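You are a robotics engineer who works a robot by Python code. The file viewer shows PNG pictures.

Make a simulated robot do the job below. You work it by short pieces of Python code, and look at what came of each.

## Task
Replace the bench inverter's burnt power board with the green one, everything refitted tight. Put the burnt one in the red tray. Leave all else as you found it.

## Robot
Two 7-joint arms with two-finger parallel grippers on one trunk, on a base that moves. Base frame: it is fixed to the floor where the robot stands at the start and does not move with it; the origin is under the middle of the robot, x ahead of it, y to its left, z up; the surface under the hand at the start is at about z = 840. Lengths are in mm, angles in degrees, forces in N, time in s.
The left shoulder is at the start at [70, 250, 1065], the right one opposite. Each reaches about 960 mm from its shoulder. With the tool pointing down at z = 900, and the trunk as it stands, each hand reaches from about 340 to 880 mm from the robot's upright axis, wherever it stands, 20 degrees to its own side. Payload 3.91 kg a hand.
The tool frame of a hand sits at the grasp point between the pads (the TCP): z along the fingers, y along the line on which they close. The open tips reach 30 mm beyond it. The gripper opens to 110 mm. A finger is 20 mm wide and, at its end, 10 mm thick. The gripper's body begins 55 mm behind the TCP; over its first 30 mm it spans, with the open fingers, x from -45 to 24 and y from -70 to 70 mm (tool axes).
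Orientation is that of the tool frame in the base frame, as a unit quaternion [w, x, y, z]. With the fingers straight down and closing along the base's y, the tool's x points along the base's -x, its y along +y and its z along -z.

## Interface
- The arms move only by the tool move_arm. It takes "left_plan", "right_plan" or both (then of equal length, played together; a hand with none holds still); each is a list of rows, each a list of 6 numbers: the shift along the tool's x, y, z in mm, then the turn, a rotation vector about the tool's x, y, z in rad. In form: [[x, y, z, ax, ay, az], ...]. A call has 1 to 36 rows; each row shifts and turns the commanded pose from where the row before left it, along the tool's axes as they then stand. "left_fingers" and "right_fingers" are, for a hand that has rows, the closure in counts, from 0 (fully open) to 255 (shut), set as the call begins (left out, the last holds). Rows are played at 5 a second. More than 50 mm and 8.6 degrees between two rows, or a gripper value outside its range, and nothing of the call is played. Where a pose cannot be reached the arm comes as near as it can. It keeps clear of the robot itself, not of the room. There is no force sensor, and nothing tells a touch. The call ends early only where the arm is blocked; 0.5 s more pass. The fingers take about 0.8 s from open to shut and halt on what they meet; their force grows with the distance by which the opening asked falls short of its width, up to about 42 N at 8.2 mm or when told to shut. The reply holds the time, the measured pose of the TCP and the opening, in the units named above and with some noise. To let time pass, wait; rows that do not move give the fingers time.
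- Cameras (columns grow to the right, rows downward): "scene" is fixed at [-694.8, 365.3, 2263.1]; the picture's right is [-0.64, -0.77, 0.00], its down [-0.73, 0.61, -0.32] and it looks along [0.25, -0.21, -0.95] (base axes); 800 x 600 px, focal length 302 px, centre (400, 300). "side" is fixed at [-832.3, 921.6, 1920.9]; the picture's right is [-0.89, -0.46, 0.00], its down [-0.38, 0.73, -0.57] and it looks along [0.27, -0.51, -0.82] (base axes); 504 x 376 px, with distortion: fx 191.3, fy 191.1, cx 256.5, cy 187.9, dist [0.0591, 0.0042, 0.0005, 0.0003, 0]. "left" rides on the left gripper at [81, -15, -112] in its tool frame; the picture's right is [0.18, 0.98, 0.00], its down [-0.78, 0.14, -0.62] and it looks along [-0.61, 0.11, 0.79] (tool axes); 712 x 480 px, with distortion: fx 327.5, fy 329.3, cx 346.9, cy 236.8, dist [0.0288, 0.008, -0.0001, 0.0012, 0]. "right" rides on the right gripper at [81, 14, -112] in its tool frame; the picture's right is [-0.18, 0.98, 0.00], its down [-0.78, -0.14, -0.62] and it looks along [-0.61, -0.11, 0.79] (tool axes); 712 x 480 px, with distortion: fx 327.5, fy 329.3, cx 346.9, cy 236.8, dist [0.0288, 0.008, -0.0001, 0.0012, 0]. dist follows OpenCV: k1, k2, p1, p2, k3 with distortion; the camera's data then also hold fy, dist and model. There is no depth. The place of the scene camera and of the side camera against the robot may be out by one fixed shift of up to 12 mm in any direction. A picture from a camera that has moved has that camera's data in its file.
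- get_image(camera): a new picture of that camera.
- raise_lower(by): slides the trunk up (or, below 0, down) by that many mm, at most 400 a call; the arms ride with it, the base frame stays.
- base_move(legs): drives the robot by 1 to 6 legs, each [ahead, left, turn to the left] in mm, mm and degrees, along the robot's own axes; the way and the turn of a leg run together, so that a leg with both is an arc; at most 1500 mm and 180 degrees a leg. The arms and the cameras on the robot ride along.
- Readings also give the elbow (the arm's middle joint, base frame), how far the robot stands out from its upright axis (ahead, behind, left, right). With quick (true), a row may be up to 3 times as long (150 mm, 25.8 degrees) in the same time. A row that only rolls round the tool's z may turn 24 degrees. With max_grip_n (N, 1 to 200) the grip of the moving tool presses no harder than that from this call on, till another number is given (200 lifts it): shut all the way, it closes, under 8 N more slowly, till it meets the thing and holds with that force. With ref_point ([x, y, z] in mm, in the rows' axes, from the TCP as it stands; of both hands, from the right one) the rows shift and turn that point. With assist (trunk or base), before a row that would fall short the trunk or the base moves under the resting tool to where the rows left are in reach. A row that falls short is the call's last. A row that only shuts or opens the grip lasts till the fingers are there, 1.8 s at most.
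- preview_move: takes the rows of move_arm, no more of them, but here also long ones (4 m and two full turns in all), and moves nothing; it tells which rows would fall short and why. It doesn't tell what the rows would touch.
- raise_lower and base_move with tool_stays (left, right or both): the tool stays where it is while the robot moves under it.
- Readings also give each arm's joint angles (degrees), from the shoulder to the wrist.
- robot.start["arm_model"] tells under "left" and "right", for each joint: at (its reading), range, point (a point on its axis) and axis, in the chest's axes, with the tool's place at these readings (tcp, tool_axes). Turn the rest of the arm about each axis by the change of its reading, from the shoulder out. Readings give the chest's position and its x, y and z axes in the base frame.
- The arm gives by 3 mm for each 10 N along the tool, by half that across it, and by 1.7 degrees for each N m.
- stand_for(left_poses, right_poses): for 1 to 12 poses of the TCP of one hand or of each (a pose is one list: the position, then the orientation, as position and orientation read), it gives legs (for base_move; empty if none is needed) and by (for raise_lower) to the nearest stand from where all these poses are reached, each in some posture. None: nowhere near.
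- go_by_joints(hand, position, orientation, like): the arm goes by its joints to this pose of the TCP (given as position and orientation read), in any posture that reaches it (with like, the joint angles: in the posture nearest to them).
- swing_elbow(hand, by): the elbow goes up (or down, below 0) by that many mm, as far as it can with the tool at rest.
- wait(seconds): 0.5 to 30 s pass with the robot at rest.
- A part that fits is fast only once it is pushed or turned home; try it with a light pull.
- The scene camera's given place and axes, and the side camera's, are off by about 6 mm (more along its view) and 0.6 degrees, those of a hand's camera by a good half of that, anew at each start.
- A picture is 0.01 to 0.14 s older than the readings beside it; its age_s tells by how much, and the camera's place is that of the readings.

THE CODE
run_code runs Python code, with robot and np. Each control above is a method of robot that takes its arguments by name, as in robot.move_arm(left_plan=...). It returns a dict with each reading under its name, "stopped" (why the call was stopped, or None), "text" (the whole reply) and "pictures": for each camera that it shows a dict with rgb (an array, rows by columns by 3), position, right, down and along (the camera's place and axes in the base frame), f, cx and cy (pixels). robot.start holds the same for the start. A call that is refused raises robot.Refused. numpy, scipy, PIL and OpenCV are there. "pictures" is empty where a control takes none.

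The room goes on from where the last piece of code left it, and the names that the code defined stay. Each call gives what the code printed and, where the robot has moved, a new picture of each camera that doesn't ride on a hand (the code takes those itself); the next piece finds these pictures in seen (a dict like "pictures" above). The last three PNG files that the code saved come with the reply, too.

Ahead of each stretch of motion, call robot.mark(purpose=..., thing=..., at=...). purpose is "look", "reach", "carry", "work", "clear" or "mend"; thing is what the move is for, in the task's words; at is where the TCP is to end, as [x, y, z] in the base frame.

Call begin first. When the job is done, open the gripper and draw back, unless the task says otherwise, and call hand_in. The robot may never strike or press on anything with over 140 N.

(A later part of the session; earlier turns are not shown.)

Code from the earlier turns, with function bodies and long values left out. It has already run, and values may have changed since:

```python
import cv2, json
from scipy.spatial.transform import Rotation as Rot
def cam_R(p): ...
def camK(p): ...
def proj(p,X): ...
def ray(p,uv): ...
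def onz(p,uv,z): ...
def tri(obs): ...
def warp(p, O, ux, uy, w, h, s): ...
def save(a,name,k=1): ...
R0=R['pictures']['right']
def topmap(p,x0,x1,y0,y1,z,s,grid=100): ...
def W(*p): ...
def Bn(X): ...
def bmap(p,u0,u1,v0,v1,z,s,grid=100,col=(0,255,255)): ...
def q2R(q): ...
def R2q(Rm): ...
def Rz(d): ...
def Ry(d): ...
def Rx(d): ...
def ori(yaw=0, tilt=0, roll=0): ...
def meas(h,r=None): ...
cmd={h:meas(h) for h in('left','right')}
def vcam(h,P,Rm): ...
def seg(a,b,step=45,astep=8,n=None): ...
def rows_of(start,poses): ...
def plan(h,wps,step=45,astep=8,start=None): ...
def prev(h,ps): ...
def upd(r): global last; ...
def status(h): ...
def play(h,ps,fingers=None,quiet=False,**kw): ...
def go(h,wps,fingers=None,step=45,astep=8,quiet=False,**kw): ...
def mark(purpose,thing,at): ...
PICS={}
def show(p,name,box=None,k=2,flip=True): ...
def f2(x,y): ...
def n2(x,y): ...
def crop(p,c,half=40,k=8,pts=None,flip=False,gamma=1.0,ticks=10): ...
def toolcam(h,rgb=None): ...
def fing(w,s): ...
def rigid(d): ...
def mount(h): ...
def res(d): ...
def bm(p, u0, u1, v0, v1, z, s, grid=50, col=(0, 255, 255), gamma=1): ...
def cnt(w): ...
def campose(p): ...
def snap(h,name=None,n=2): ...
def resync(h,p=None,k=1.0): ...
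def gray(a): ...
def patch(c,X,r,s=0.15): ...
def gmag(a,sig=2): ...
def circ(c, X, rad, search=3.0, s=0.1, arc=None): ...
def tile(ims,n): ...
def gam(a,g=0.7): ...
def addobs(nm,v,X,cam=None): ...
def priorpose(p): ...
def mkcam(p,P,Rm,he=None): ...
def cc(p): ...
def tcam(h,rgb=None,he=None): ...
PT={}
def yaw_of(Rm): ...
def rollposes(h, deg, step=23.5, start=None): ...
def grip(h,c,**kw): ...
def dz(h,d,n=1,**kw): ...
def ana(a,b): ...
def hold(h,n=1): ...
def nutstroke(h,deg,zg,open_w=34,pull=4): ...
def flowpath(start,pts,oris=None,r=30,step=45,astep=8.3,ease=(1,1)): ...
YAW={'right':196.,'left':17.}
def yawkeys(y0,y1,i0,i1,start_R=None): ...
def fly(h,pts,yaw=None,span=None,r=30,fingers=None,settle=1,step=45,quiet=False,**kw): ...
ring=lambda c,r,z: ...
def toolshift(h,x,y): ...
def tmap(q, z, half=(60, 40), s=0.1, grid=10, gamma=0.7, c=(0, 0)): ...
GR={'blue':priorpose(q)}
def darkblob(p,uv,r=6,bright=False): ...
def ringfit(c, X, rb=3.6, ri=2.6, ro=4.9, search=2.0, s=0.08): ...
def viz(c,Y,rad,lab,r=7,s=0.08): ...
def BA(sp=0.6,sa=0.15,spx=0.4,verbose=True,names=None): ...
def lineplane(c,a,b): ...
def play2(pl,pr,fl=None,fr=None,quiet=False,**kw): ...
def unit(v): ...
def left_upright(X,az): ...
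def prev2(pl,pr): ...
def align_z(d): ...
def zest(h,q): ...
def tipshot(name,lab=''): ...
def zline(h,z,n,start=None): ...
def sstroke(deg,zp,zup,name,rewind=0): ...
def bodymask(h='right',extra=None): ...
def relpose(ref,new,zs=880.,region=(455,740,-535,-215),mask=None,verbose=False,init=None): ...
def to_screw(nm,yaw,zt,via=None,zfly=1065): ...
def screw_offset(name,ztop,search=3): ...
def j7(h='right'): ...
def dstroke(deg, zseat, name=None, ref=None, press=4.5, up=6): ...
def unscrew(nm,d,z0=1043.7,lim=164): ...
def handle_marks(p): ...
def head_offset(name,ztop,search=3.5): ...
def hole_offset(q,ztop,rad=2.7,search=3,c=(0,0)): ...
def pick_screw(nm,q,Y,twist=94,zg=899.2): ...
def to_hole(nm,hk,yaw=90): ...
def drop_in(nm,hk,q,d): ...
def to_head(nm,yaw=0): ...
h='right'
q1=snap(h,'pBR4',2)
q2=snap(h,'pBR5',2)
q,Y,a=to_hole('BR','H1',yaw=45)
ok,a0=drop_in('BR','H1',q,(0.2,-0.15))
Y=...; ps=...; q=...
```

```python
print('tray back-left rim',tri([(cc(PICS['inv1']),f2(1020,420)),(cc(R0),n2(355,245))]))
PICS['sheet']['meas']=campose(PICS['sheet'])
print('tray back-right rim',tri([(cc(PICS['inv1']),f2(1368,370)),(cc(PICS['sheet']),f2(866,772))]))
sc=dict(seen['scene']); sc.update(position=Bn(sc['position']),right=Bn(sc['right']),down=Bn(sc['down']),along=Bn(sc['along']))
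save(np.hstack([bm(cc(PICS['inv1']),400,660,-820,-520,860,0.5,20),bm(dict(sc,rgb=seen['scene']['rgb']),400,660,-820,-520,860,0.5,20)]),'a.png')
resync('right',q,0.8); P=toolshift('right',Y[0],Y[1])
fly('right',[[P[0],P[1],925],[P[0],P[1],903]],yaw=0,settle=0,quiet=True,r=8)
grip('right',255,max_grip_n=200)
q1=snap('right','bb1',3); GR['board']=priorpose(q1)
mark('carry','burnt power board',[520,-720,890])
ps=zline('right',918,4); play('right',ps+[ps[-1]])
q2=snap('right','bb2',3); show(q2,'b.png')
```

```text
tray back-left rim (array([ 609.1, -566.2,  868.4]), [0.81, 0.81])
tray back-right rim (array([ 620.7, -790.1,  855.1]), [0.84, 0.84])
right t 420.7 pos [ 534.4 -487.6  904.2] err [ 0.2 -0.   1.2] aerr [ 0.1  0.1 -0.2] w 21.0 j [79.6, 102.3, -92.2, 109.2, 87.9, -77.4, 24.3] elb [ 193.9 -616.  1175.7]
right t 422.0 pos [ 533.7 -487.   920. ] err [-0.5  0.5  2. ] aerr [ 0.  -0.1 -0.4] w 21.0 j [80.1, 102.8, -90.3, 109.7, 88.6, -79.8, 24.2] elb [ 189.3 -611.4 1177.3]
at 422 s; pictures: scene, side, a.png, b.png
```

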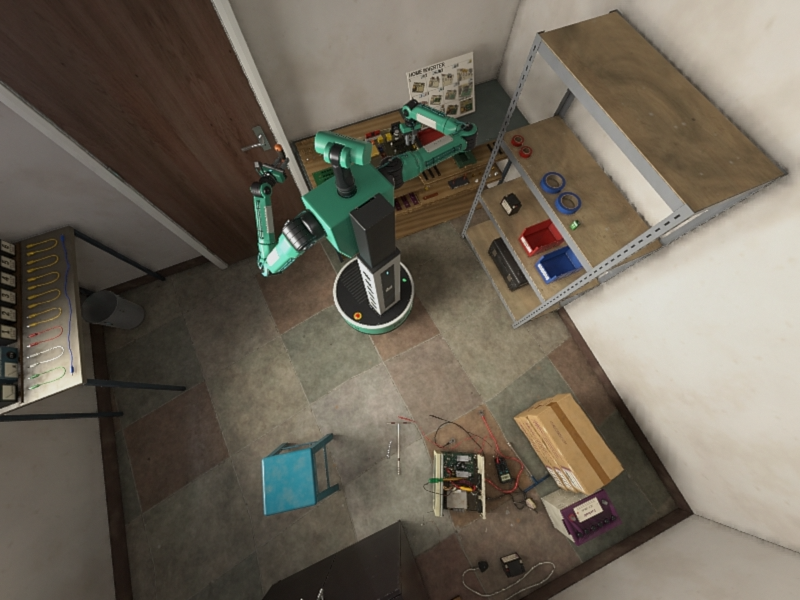

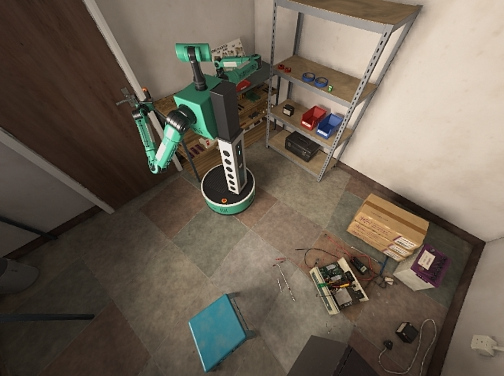

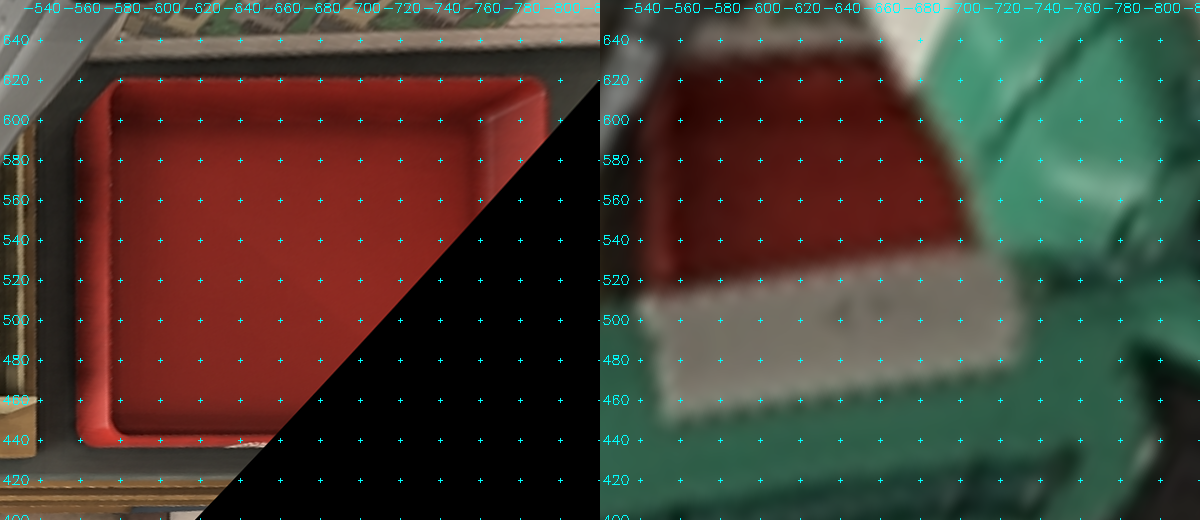

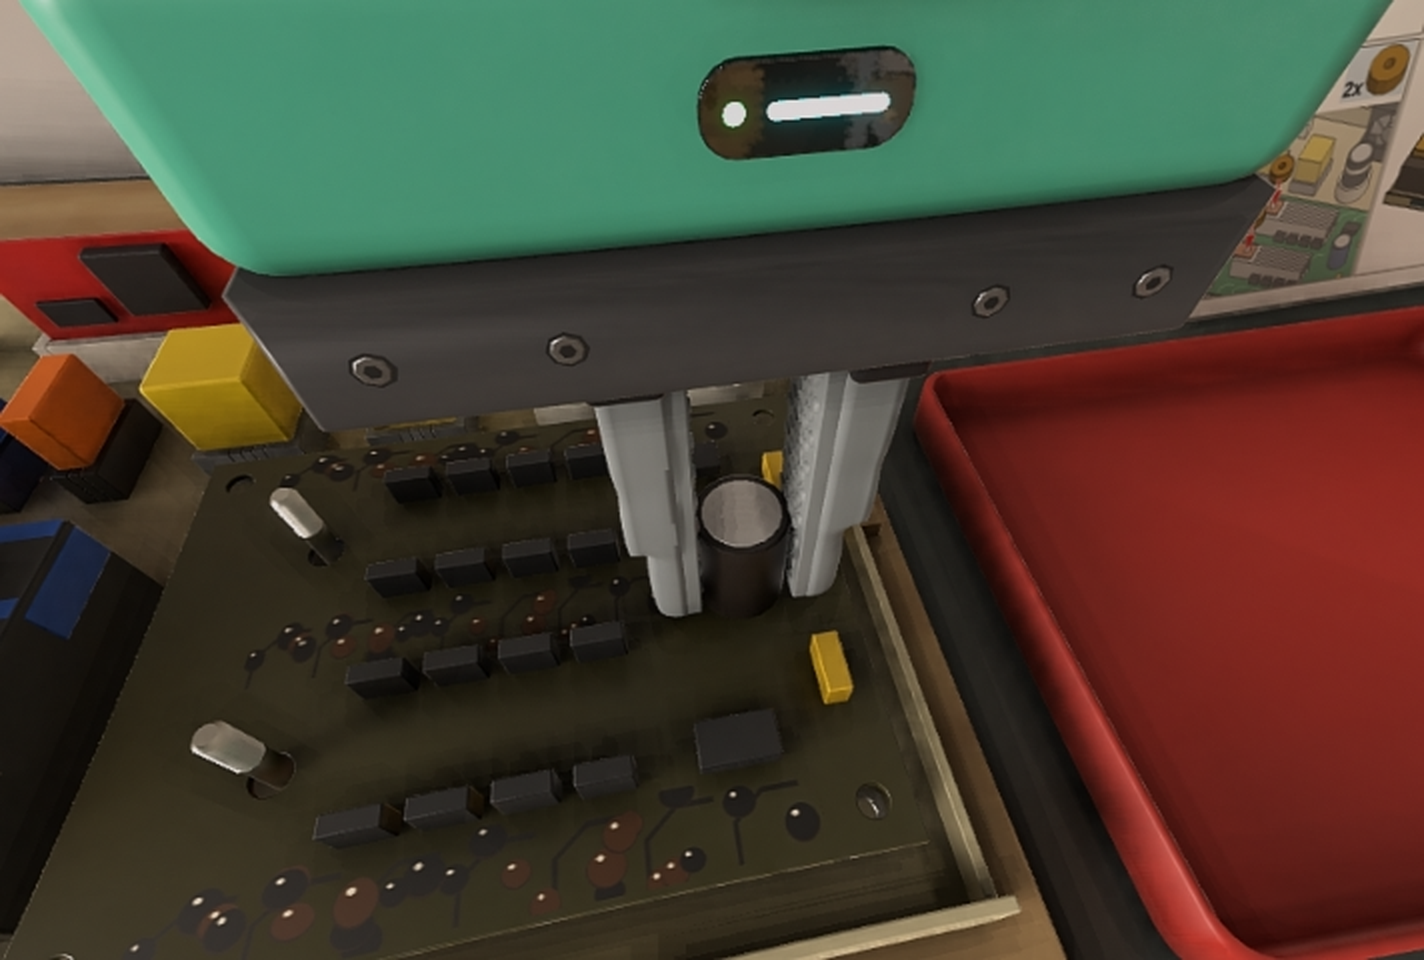

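```python
P,Rm=cmd['right']; P=P+[0.8,0,0]
ps=[(np.array([P[0],P[1],z]),Rm) for z in(923,929,935,941,948,956)]
play('right',ps+[ps[-1]])
q=snap('right','bb3',3); show(q,'a.png')
if abs(priorpose(q)[0][2]-956)<3.5:
    resync('right',q,0.7); P=cmd['right'][0]
    fly('right',[[P[0],P[1],965],[525,-734,965],[525,-734,893]],yaw=0,r=25)
    q=snap('right','bb4',2); show(q,'b.png')
```

```text
right t 423.7 pos [ 536.8 -487.6  956.9] err [ 1.8 -0.   0.9] aerr [ 0.  -0.1 -0.4] w 21.0 j [81.4, 103.3, -85.6, 109.9, 90.4, -85.4, 23.9] elb [ 185.4 -616.7 1179. ]
right t 426.1 pos [ 525.1 -735.2  892.5] err [ 0.1 -1.2 -0.5] aerr [-0.   0.1  0.4] w 21.0 j [80.1, 104.0, -96.0, 72.2, 97.2, -75.9, -16.1] elb [ 181.2 -618.8 1172.4]
at 426 s; pictures: scene, side, a.png, b.png
```

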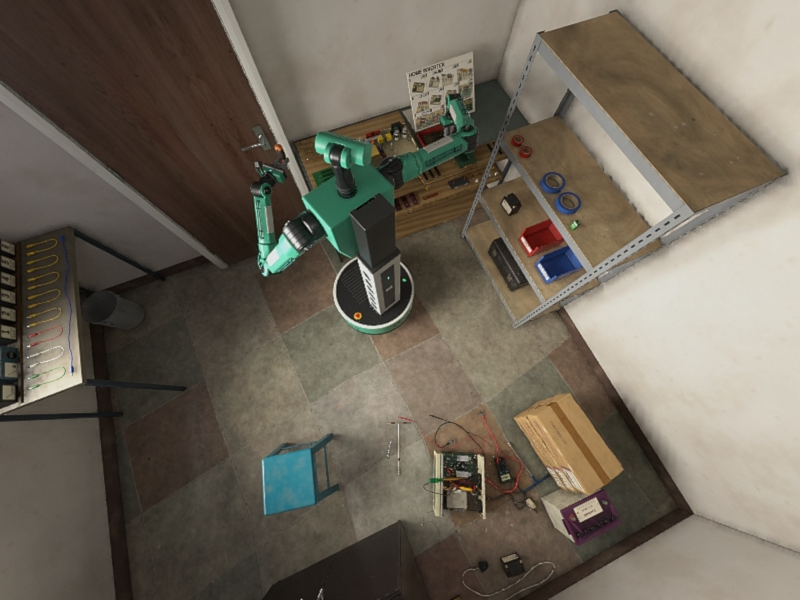

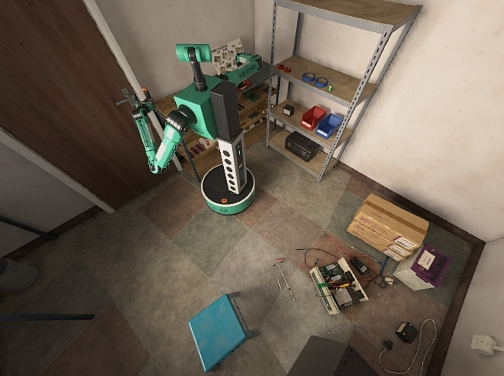

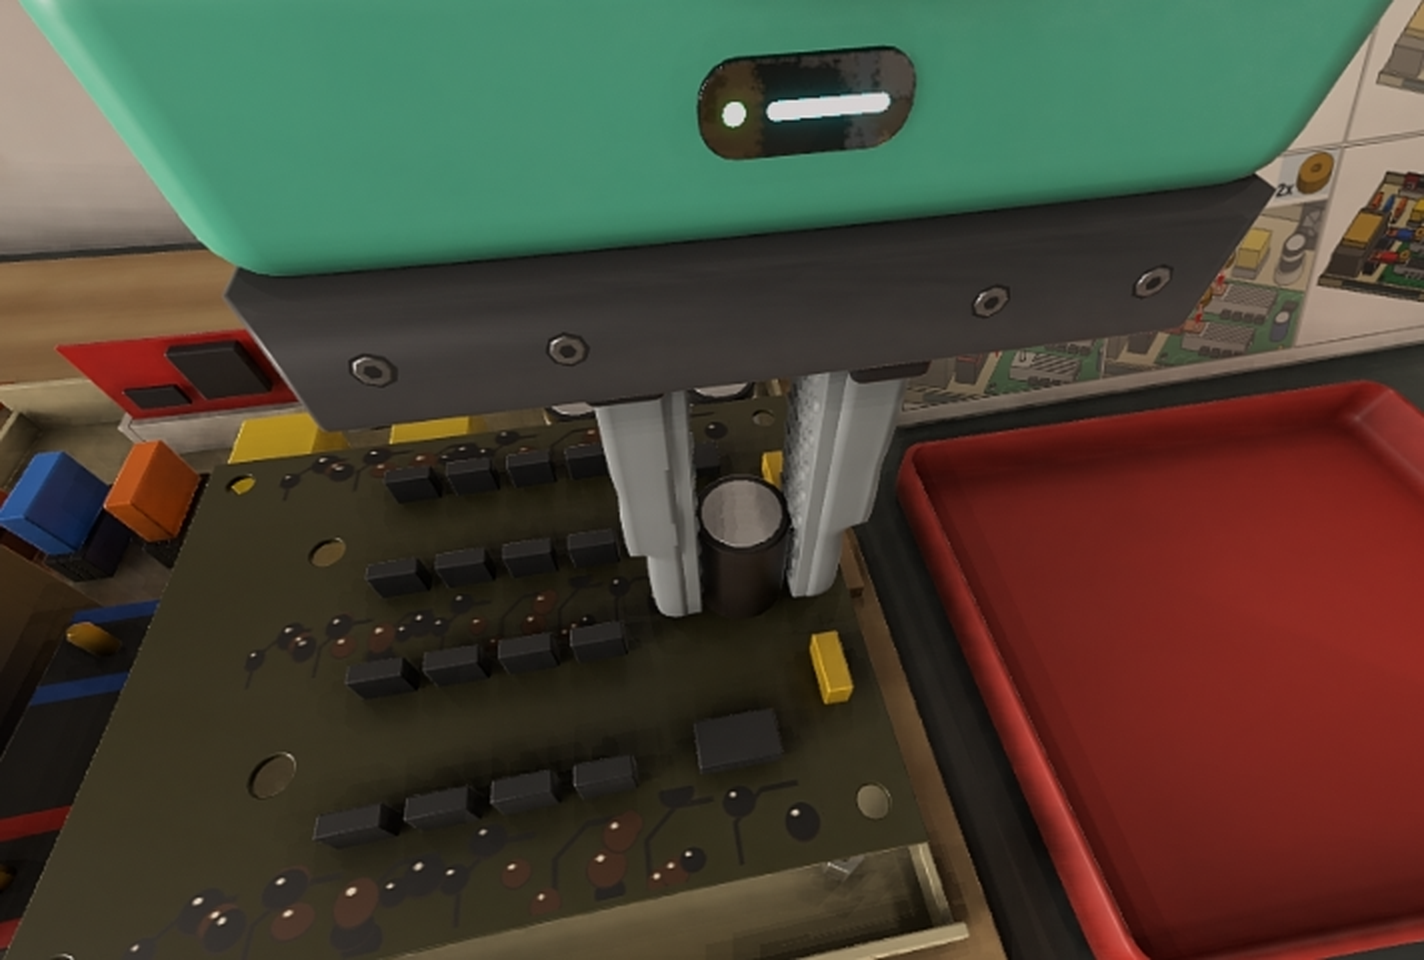

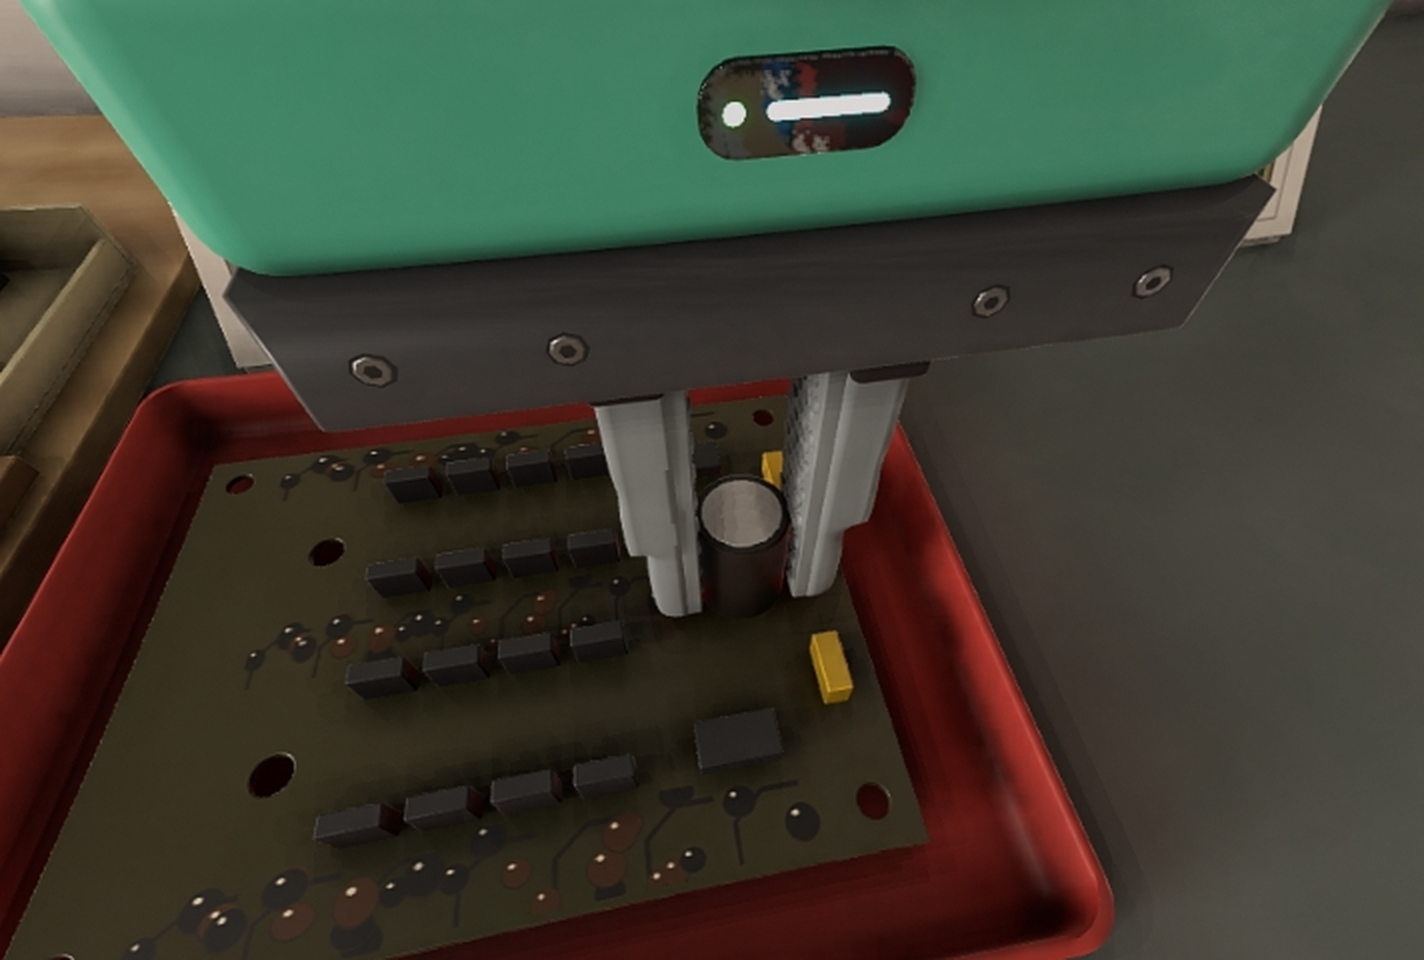

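```python
resync('right',q,0.7)
for z in(886.5,882.5,879.5):
    ps=zline('right',z,2); play('right',ps+[ps[-1]])
    q=snap('right','bb5',2); e=priorpose(q)[0][2]-z; print(z,round(e,1))
    if e>1.5: break
show(q,'a.png',k=1.3)
```

```text
right t 426.9 pos [ 524.  -734.3  887.1] err [-0.9  0.4  0.6] aerr [0.  0.  0.2] w 21.0 j [79.8, 103.7, -96.8, 72.1, 97.6, -74.9, -16.1] elb [ 181.6 -618.1 1170.3]
886.5 1.0
right t 427.5 pos [ 525.4 -733.3  882.1] err [ 0.5  1.4 -0.4] aerr [0.1 0.  0.2] w 21.0 j [79.6, 103.5, -97.3, 71.9, 98.0, -74.2, -16.2] elb [ 187.1 -618.  1175.5]
882.5 -0.7
right t 428.2 pos [ 525.3 -733.9  881.6] err [0.5 0.8 2.1] aerr [-0.1 -0.1  0.1] w 21.0 j [79.5, 103.4, -97.5, 71.9, 98.1, -73.8, -16.1] elb [ 184.5 -617.2 1171.7]
879.5 2.1
at 428 s; pictures: scene, side, a.png
```

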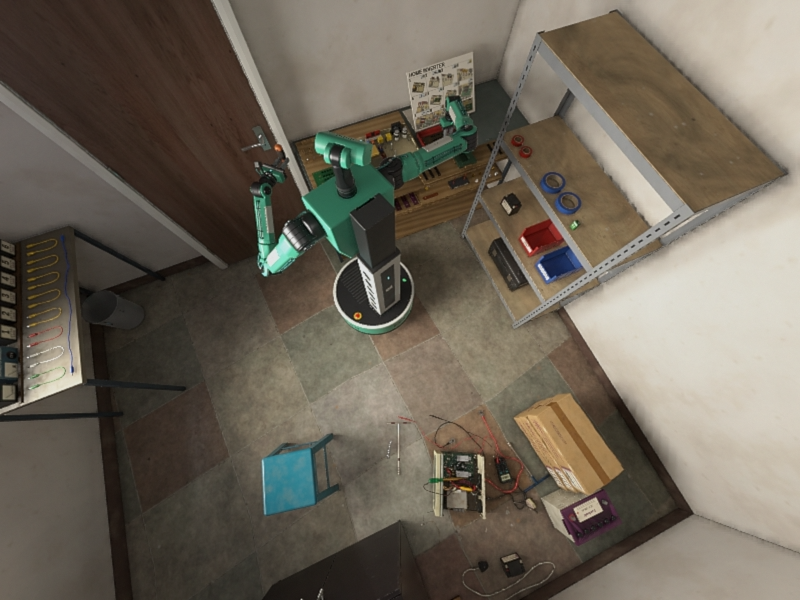

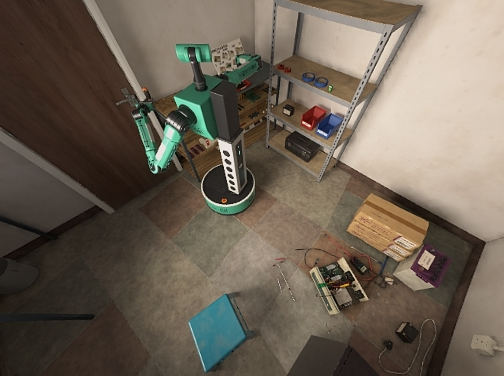

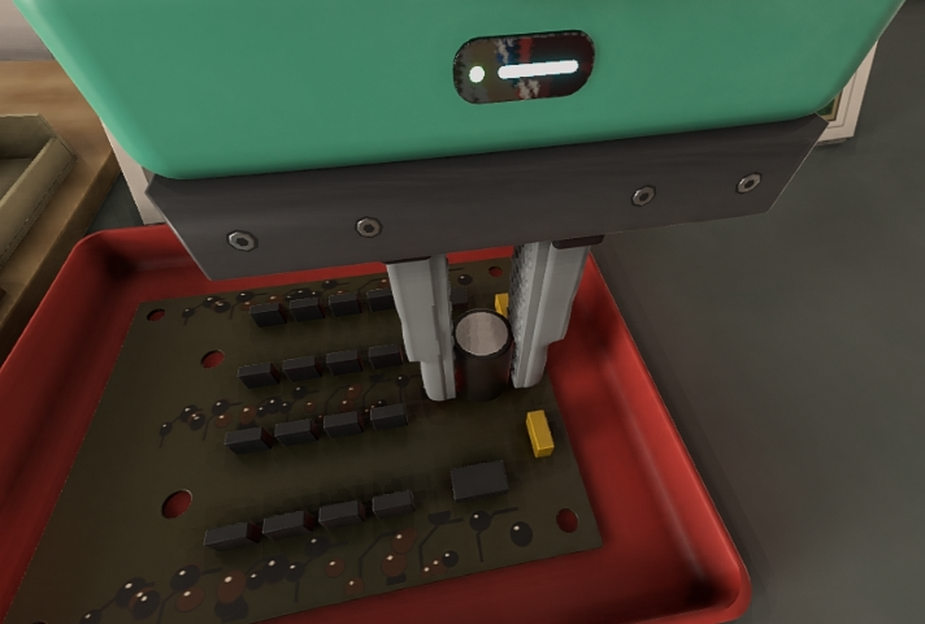

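```python
mark('clear','burnt power board',cmd['right'][0])
dz('right',2,fingers=cnt(34),quiet=True)
GC=np.array([511.3,-30.9])
mark('reach','green power board',[*GC,897])
P=cmd['right'][0]
fly('right',[[P[0],P[1],985],[515,-440,985]],yaw=0,r=40)
q=snap('right','empty',4); show(q,'a.png')
fly('right',[[*GC,985],[*GC,930]],yaw=0,r=40)
q=snap('right','gb0',3); show(q,'b.png')
Y,rr=circ(tcam('right',q['rgb']),np.array([0,0,priorpose(q)[0][2]-890.7]),9.1,4); print(Y,rr)
```

```text
right t 431.8 pos [ 514.9 -441.   986.2] err [-0.1 -1.   1.2] aerr [-0.1  0.2 -0.2] w 34.0 j [82.1, 103.2, -81.3, 117.7, 91.8, -90.1, 31.9] elb [ 186.1 -619.3 1174.9]
right t 435.2 pos [513.4 -30.2 931. ] err [2.1 0.7 1. ] aerr [-0.1  0.2 -0.2] w 34.0 j [81.7, 46.8, -87.3, 120.7, 83.4, -90.2, 91.0] elb [ 495.5 -400.  1126.6]
[ 2.  -0.2 40.7] 9.044149430799687
at 435 s; pictures: scene, side, a.png, b.png
```

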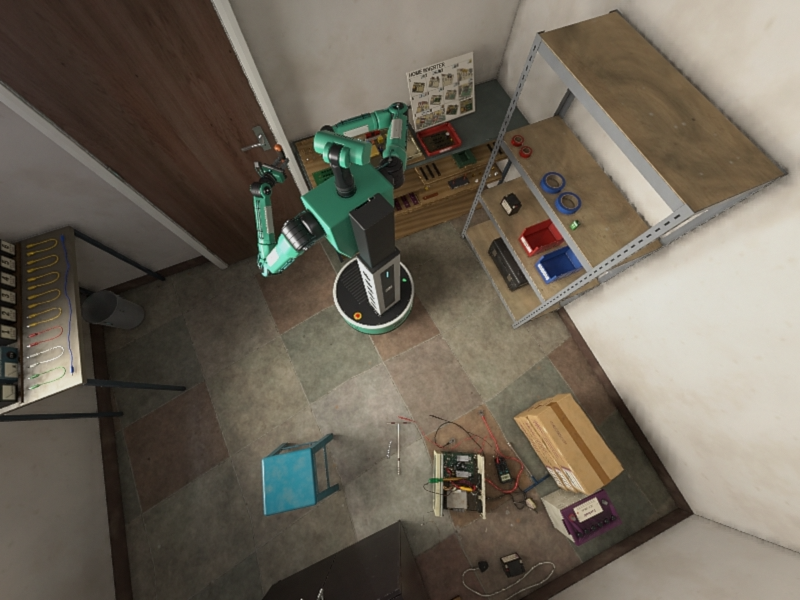

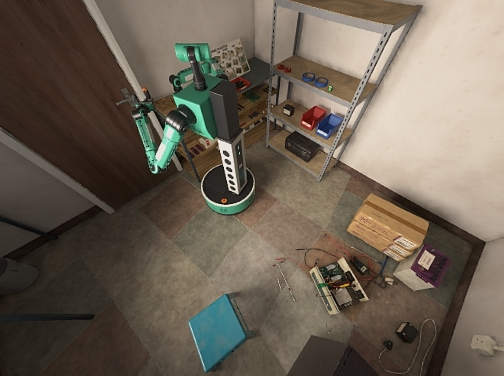

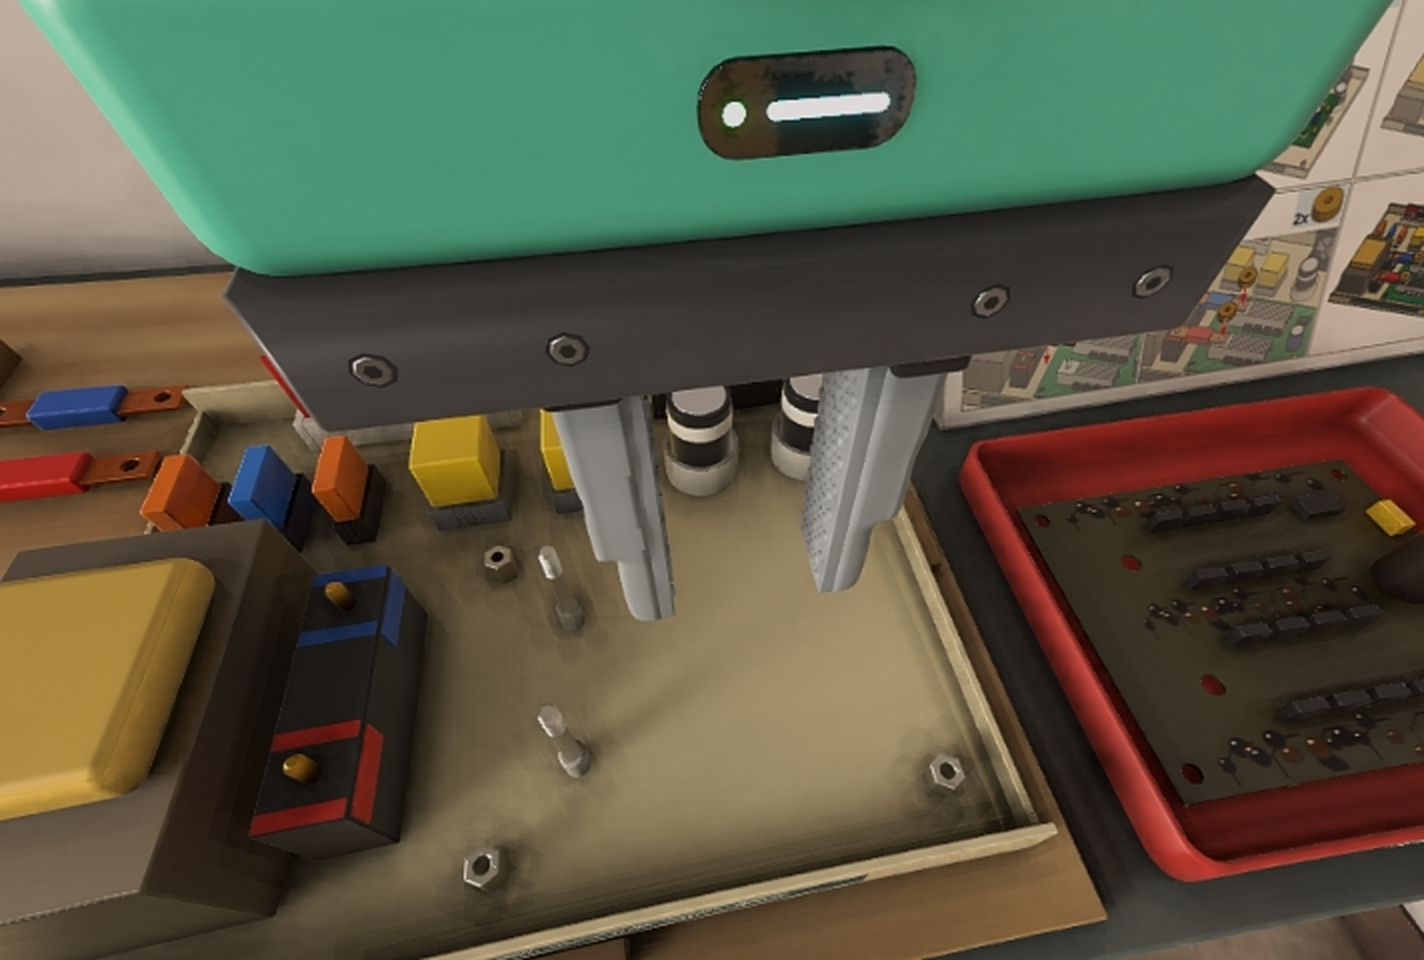

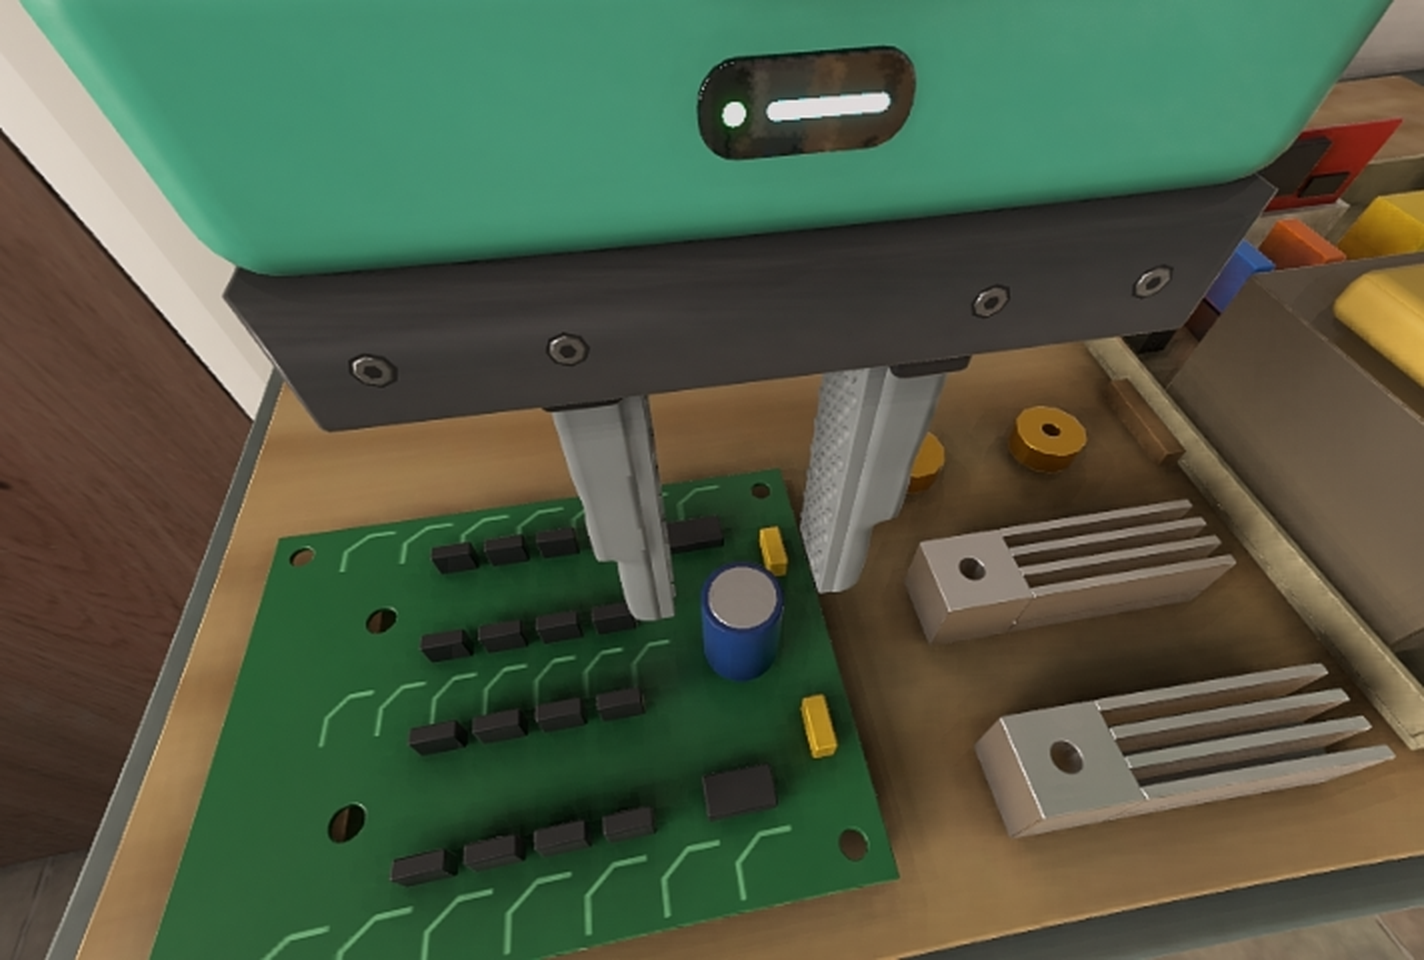

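```python
resync('right',q,0.8); P=toolshift('right',Y[0],Y[1])
fly('right',[[P[0],P[1],918],[P[0],P[1],897]],yaw=0,settle=0,quiet=True,r=8)
grip('right',255)
q1=snap('right','gb1',3)
PB=GR['board'][0]; print(PB,yaw_of(GR['board'][1]))
mark('carry','green power board',PB)
P=cmd['right'][0]
fly('right',[[P[0],P[1],980],[535.2,-487.9,980],[535.2,-487.9,953]],yaw=0,r=25)
q=snap('right','gb2',4); show(q,'a.png')
def board_holes(q,z=38.):
    tc=tcam('right',q['rgb']); out=[]
    for c,r_ in(([-27.7,105.6],4.5),([28,105.6],4.5),([56,-18],3.5),([-56,133.7],3.5),([-56,-18],3.5)):
        Y,rr=circ(tc,np.array([*c,z]),r_,2.5); out.append([*Y[:2],rr])
    return np.array(out)
for n in('bb1','bb3','gb1','gb2'): print(n,np.round(board_holes(PICS[n]),2).tolist())
```

```text
right t 436.8 pos [510.9 -31.5 896.1] err [ 0.7 -0.8 -0.9] aerr [ 0.2 -0.1  0.1] w 21.1 j [78.3, 46.9, -88.9, 120.4, 79.0, -87.3, 90.4] elb [ 490.6 -404.8 1107.6]
[ 534.2 -487.   903.8] -0.19057606716343942
right t 442.2 pos [ 536.8 -489.2  951.1] err [ 1.6 -1.3 -1.9] aerr [0.2 0.  0.1] w 21.1 j [78.3, 103.4, -83.7, 109.6, 90.9, -84.1, 23.0] elb [ 186.9 -615.1 1179.6]
bb1 [[-28.78, 106.92, 4.24], [27.37, 106.87, 4.39], [55.04, -18.45, 3.35], [-57.39, 135.93, 2.63], [-57.44, -18.39, 2.91]]
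bb3 [[-28.98, 106.41, 4.38], [27.53, 106.33, 4.56], [55.31, -18.15, 3.2], [-56.84, 134.87, 3.45], [-57.1, -17.97, 3.4]]
gb1 [[-28.61, 106.21, 4.04], [27.32, 106.38, 4.12], [55.5, -17.91, 3.44], [-56.64, 134.14, 3.28], [-56.76, -18.16, 3.15]]
gb2 [[-28.69, 106.24, 4.19], [27.27, 105.94, 4.57], [55.06, -18.47, 3.54], [-56.55, 133.74, 3.39], [-56.96, -17.99, 3.21]]
at 442 s; pictures: scene, side, a.png
```

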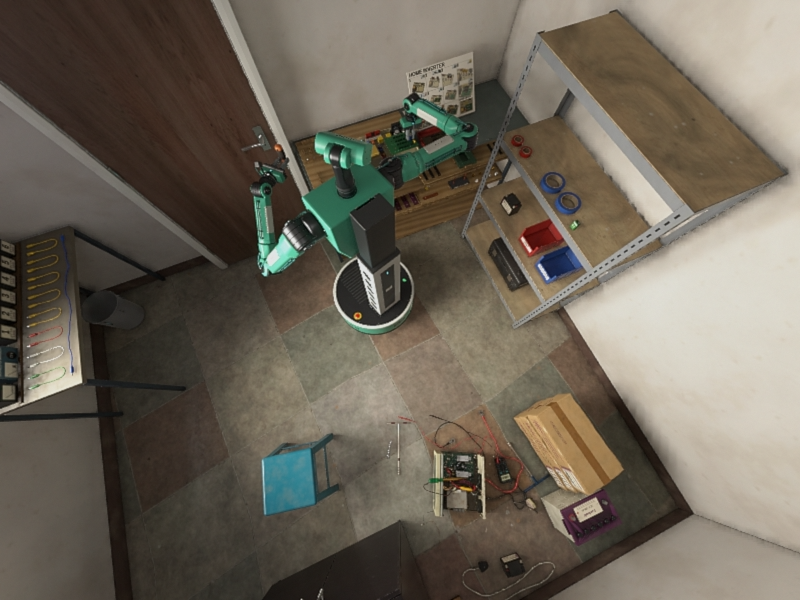

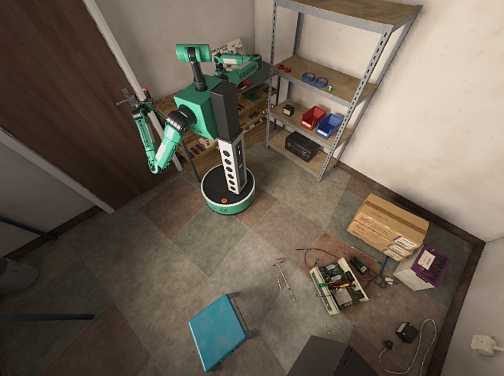

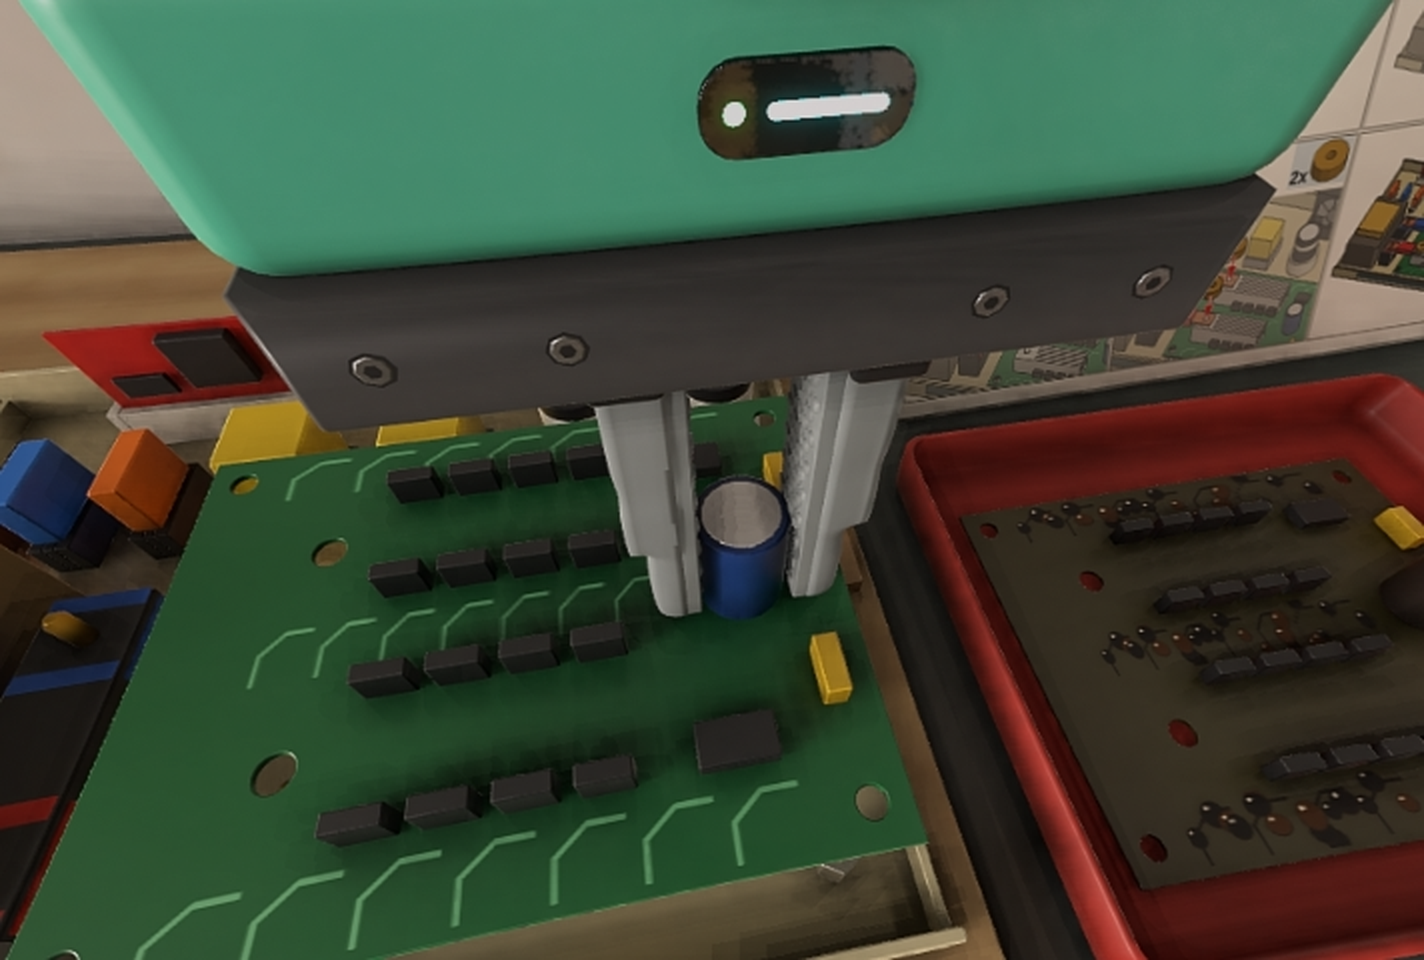

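```python
print(priorpose(q)[0],q['meas'][0],campose(q)[0],yaw_of(priorpose(q)[1]))
resync('right',q,0.85)
T=np.array([534.1,-487.7])
ps=[(np.array([*T,z]),ori(0)) for z in(951,948,945,942,938,932,924,916,911,911)]
play('right',ps[:5]+[ps[4]])
q=snap('right','gb3',3)
if priorpose(q)[0][2]<940.5:
    play('right',ps[5:]); q=snap('right','gb4',4)
show(q,'a.png')
def holeviews(q,z,pts,half=9):
    return np.hstack([tmap(q,z,(half,half),0.06,grid=2,c=c,gamma=0.55) for c in pts])
save(holeviews(q,38,[(-28.7,106.2),(27.3,106),(55.2,-18.3),(-57,-18),(-56.6,133.8)]),'b.png')
```

```text
[ 536.5 -489.   950.9] [ 536.8 -489.2  951.1] [ 536.3 -488.8  950.7] 0.16684148925752376
right t 443.6 pos [ 533.6 -487.3  938.7] err [-0.5  0.4  0.7] aerr [ 0.2 -0.1  0.1] w 21.1 j [77.3, 103.4, -84.8, 110.0, 90.4, -82.0, 23.4] elb [ 188.  -616.5 1179.2]
right t 444.7 pos [ 533.4 -488.1  911.3] err [-0.7 -0.4  0.3] aerr [0.2 0.  0.1] w 21.1 j [80.0, 102.7, -91.5, 109.4, 88.4, -78.4, 23.6] elb [ 190.1 -615.6 1176.8]
at 445 s; pictures: scene, side, a.png, b.png
```

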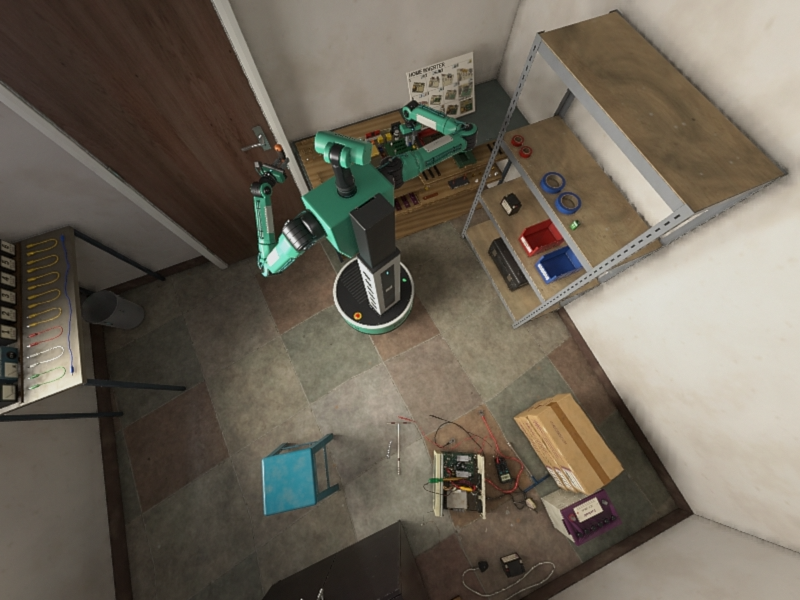

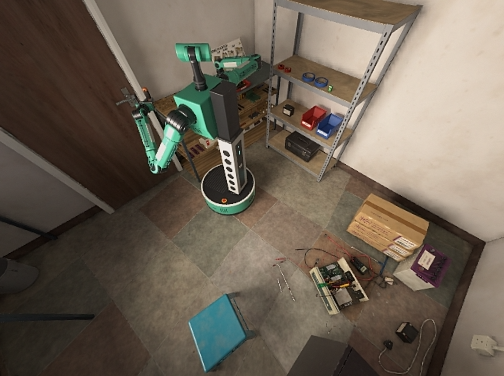

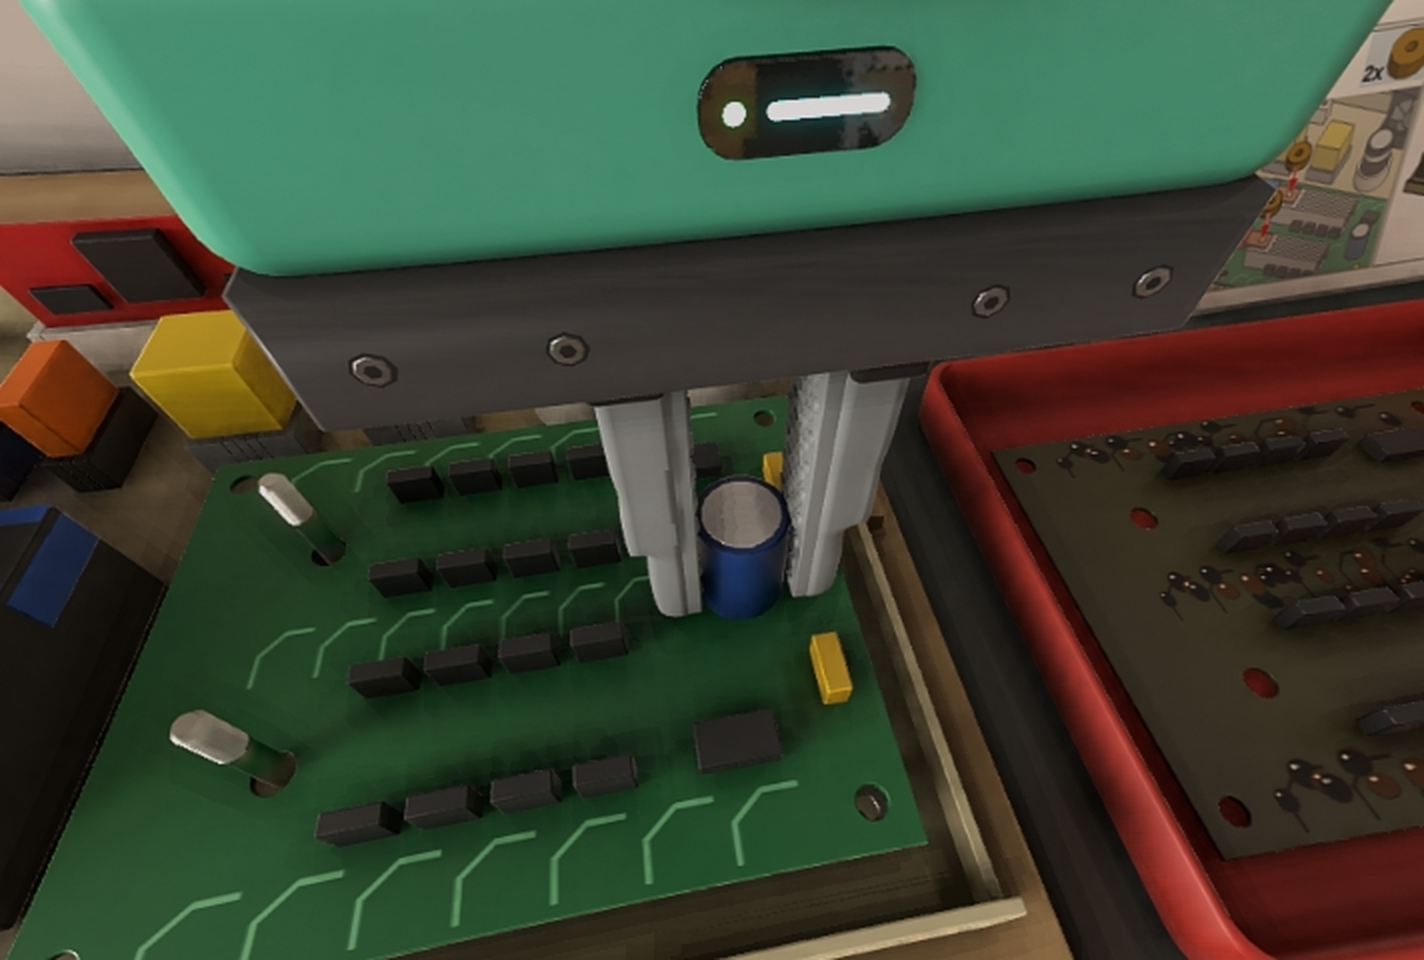

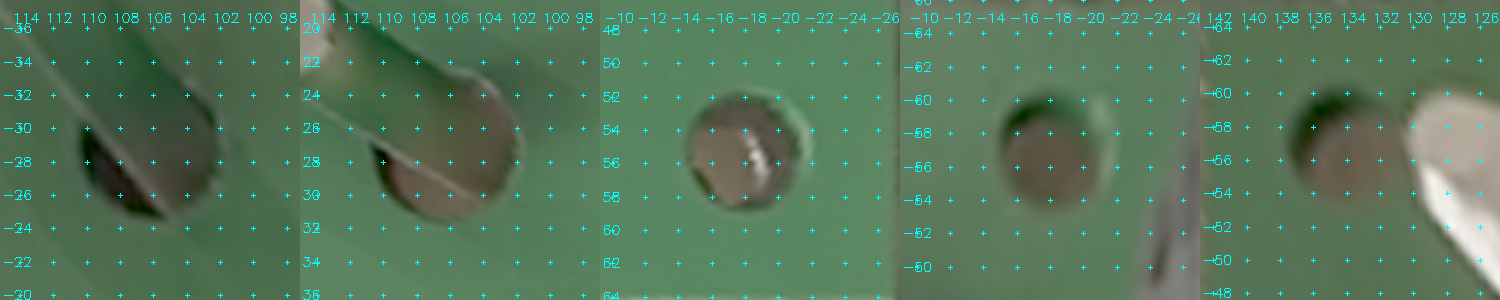

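```python
ps=zline('right',904.6,2); play('right',ps+[ps[-1]])
q=snap('right','gb5',6)
m=np.zeros((480,712),np.uint8)
cv2.fillPoly(m,[np.array([[712,130],[660,190],[615,265],[560,270],[600,330],[712,390]]),np.array([[190,20],[245,20],[290,230],[260,300],[235,300],[240,200]])],1)
P,Rm=relpose(PICS['bb1'],q,zs=885,region=(440,760,-560,-215),mask=m,verbose=True); Pb,Rb=priorpose(PICS['bb1'])
print('vs burnt seat',P-Pb,np.degrees(Rot.from_matrix(Rm@Rb.T).as_rotvec()).round(2).tolist())
pts=[(-28.7,106.2),(27.3,106),(55.2,-18.3),(-57,-18),(-56.6,133.8)]
save(np.vstack([holeviews(PICS['bb1'],38,pts),holeviews(q,38,pts)]),'b.png')
save(ana(PICS['bb1']['rgb'],q['rgb'])[:400][::-1,::-1].copy(),'a.png',2)
```

```text
right t 445.4 pos [ 535.1 -486.7  904.3] err [ 1.   1.  -0.3] aerr [ 0.2 -0.1  0.1] w 21.1 j [79.5, 102.4, -92.0, 109.1, 88.1, -77.4, 23.7] elb [ 191.5 -616.2 1174.7]
97 pts, median res 0.3
vs burnt seat [ 0.6 -0.3  0.5] [0.34, 0.09, 0.44]
at 446 s; pictures: scene, side, b.png, a.png
```

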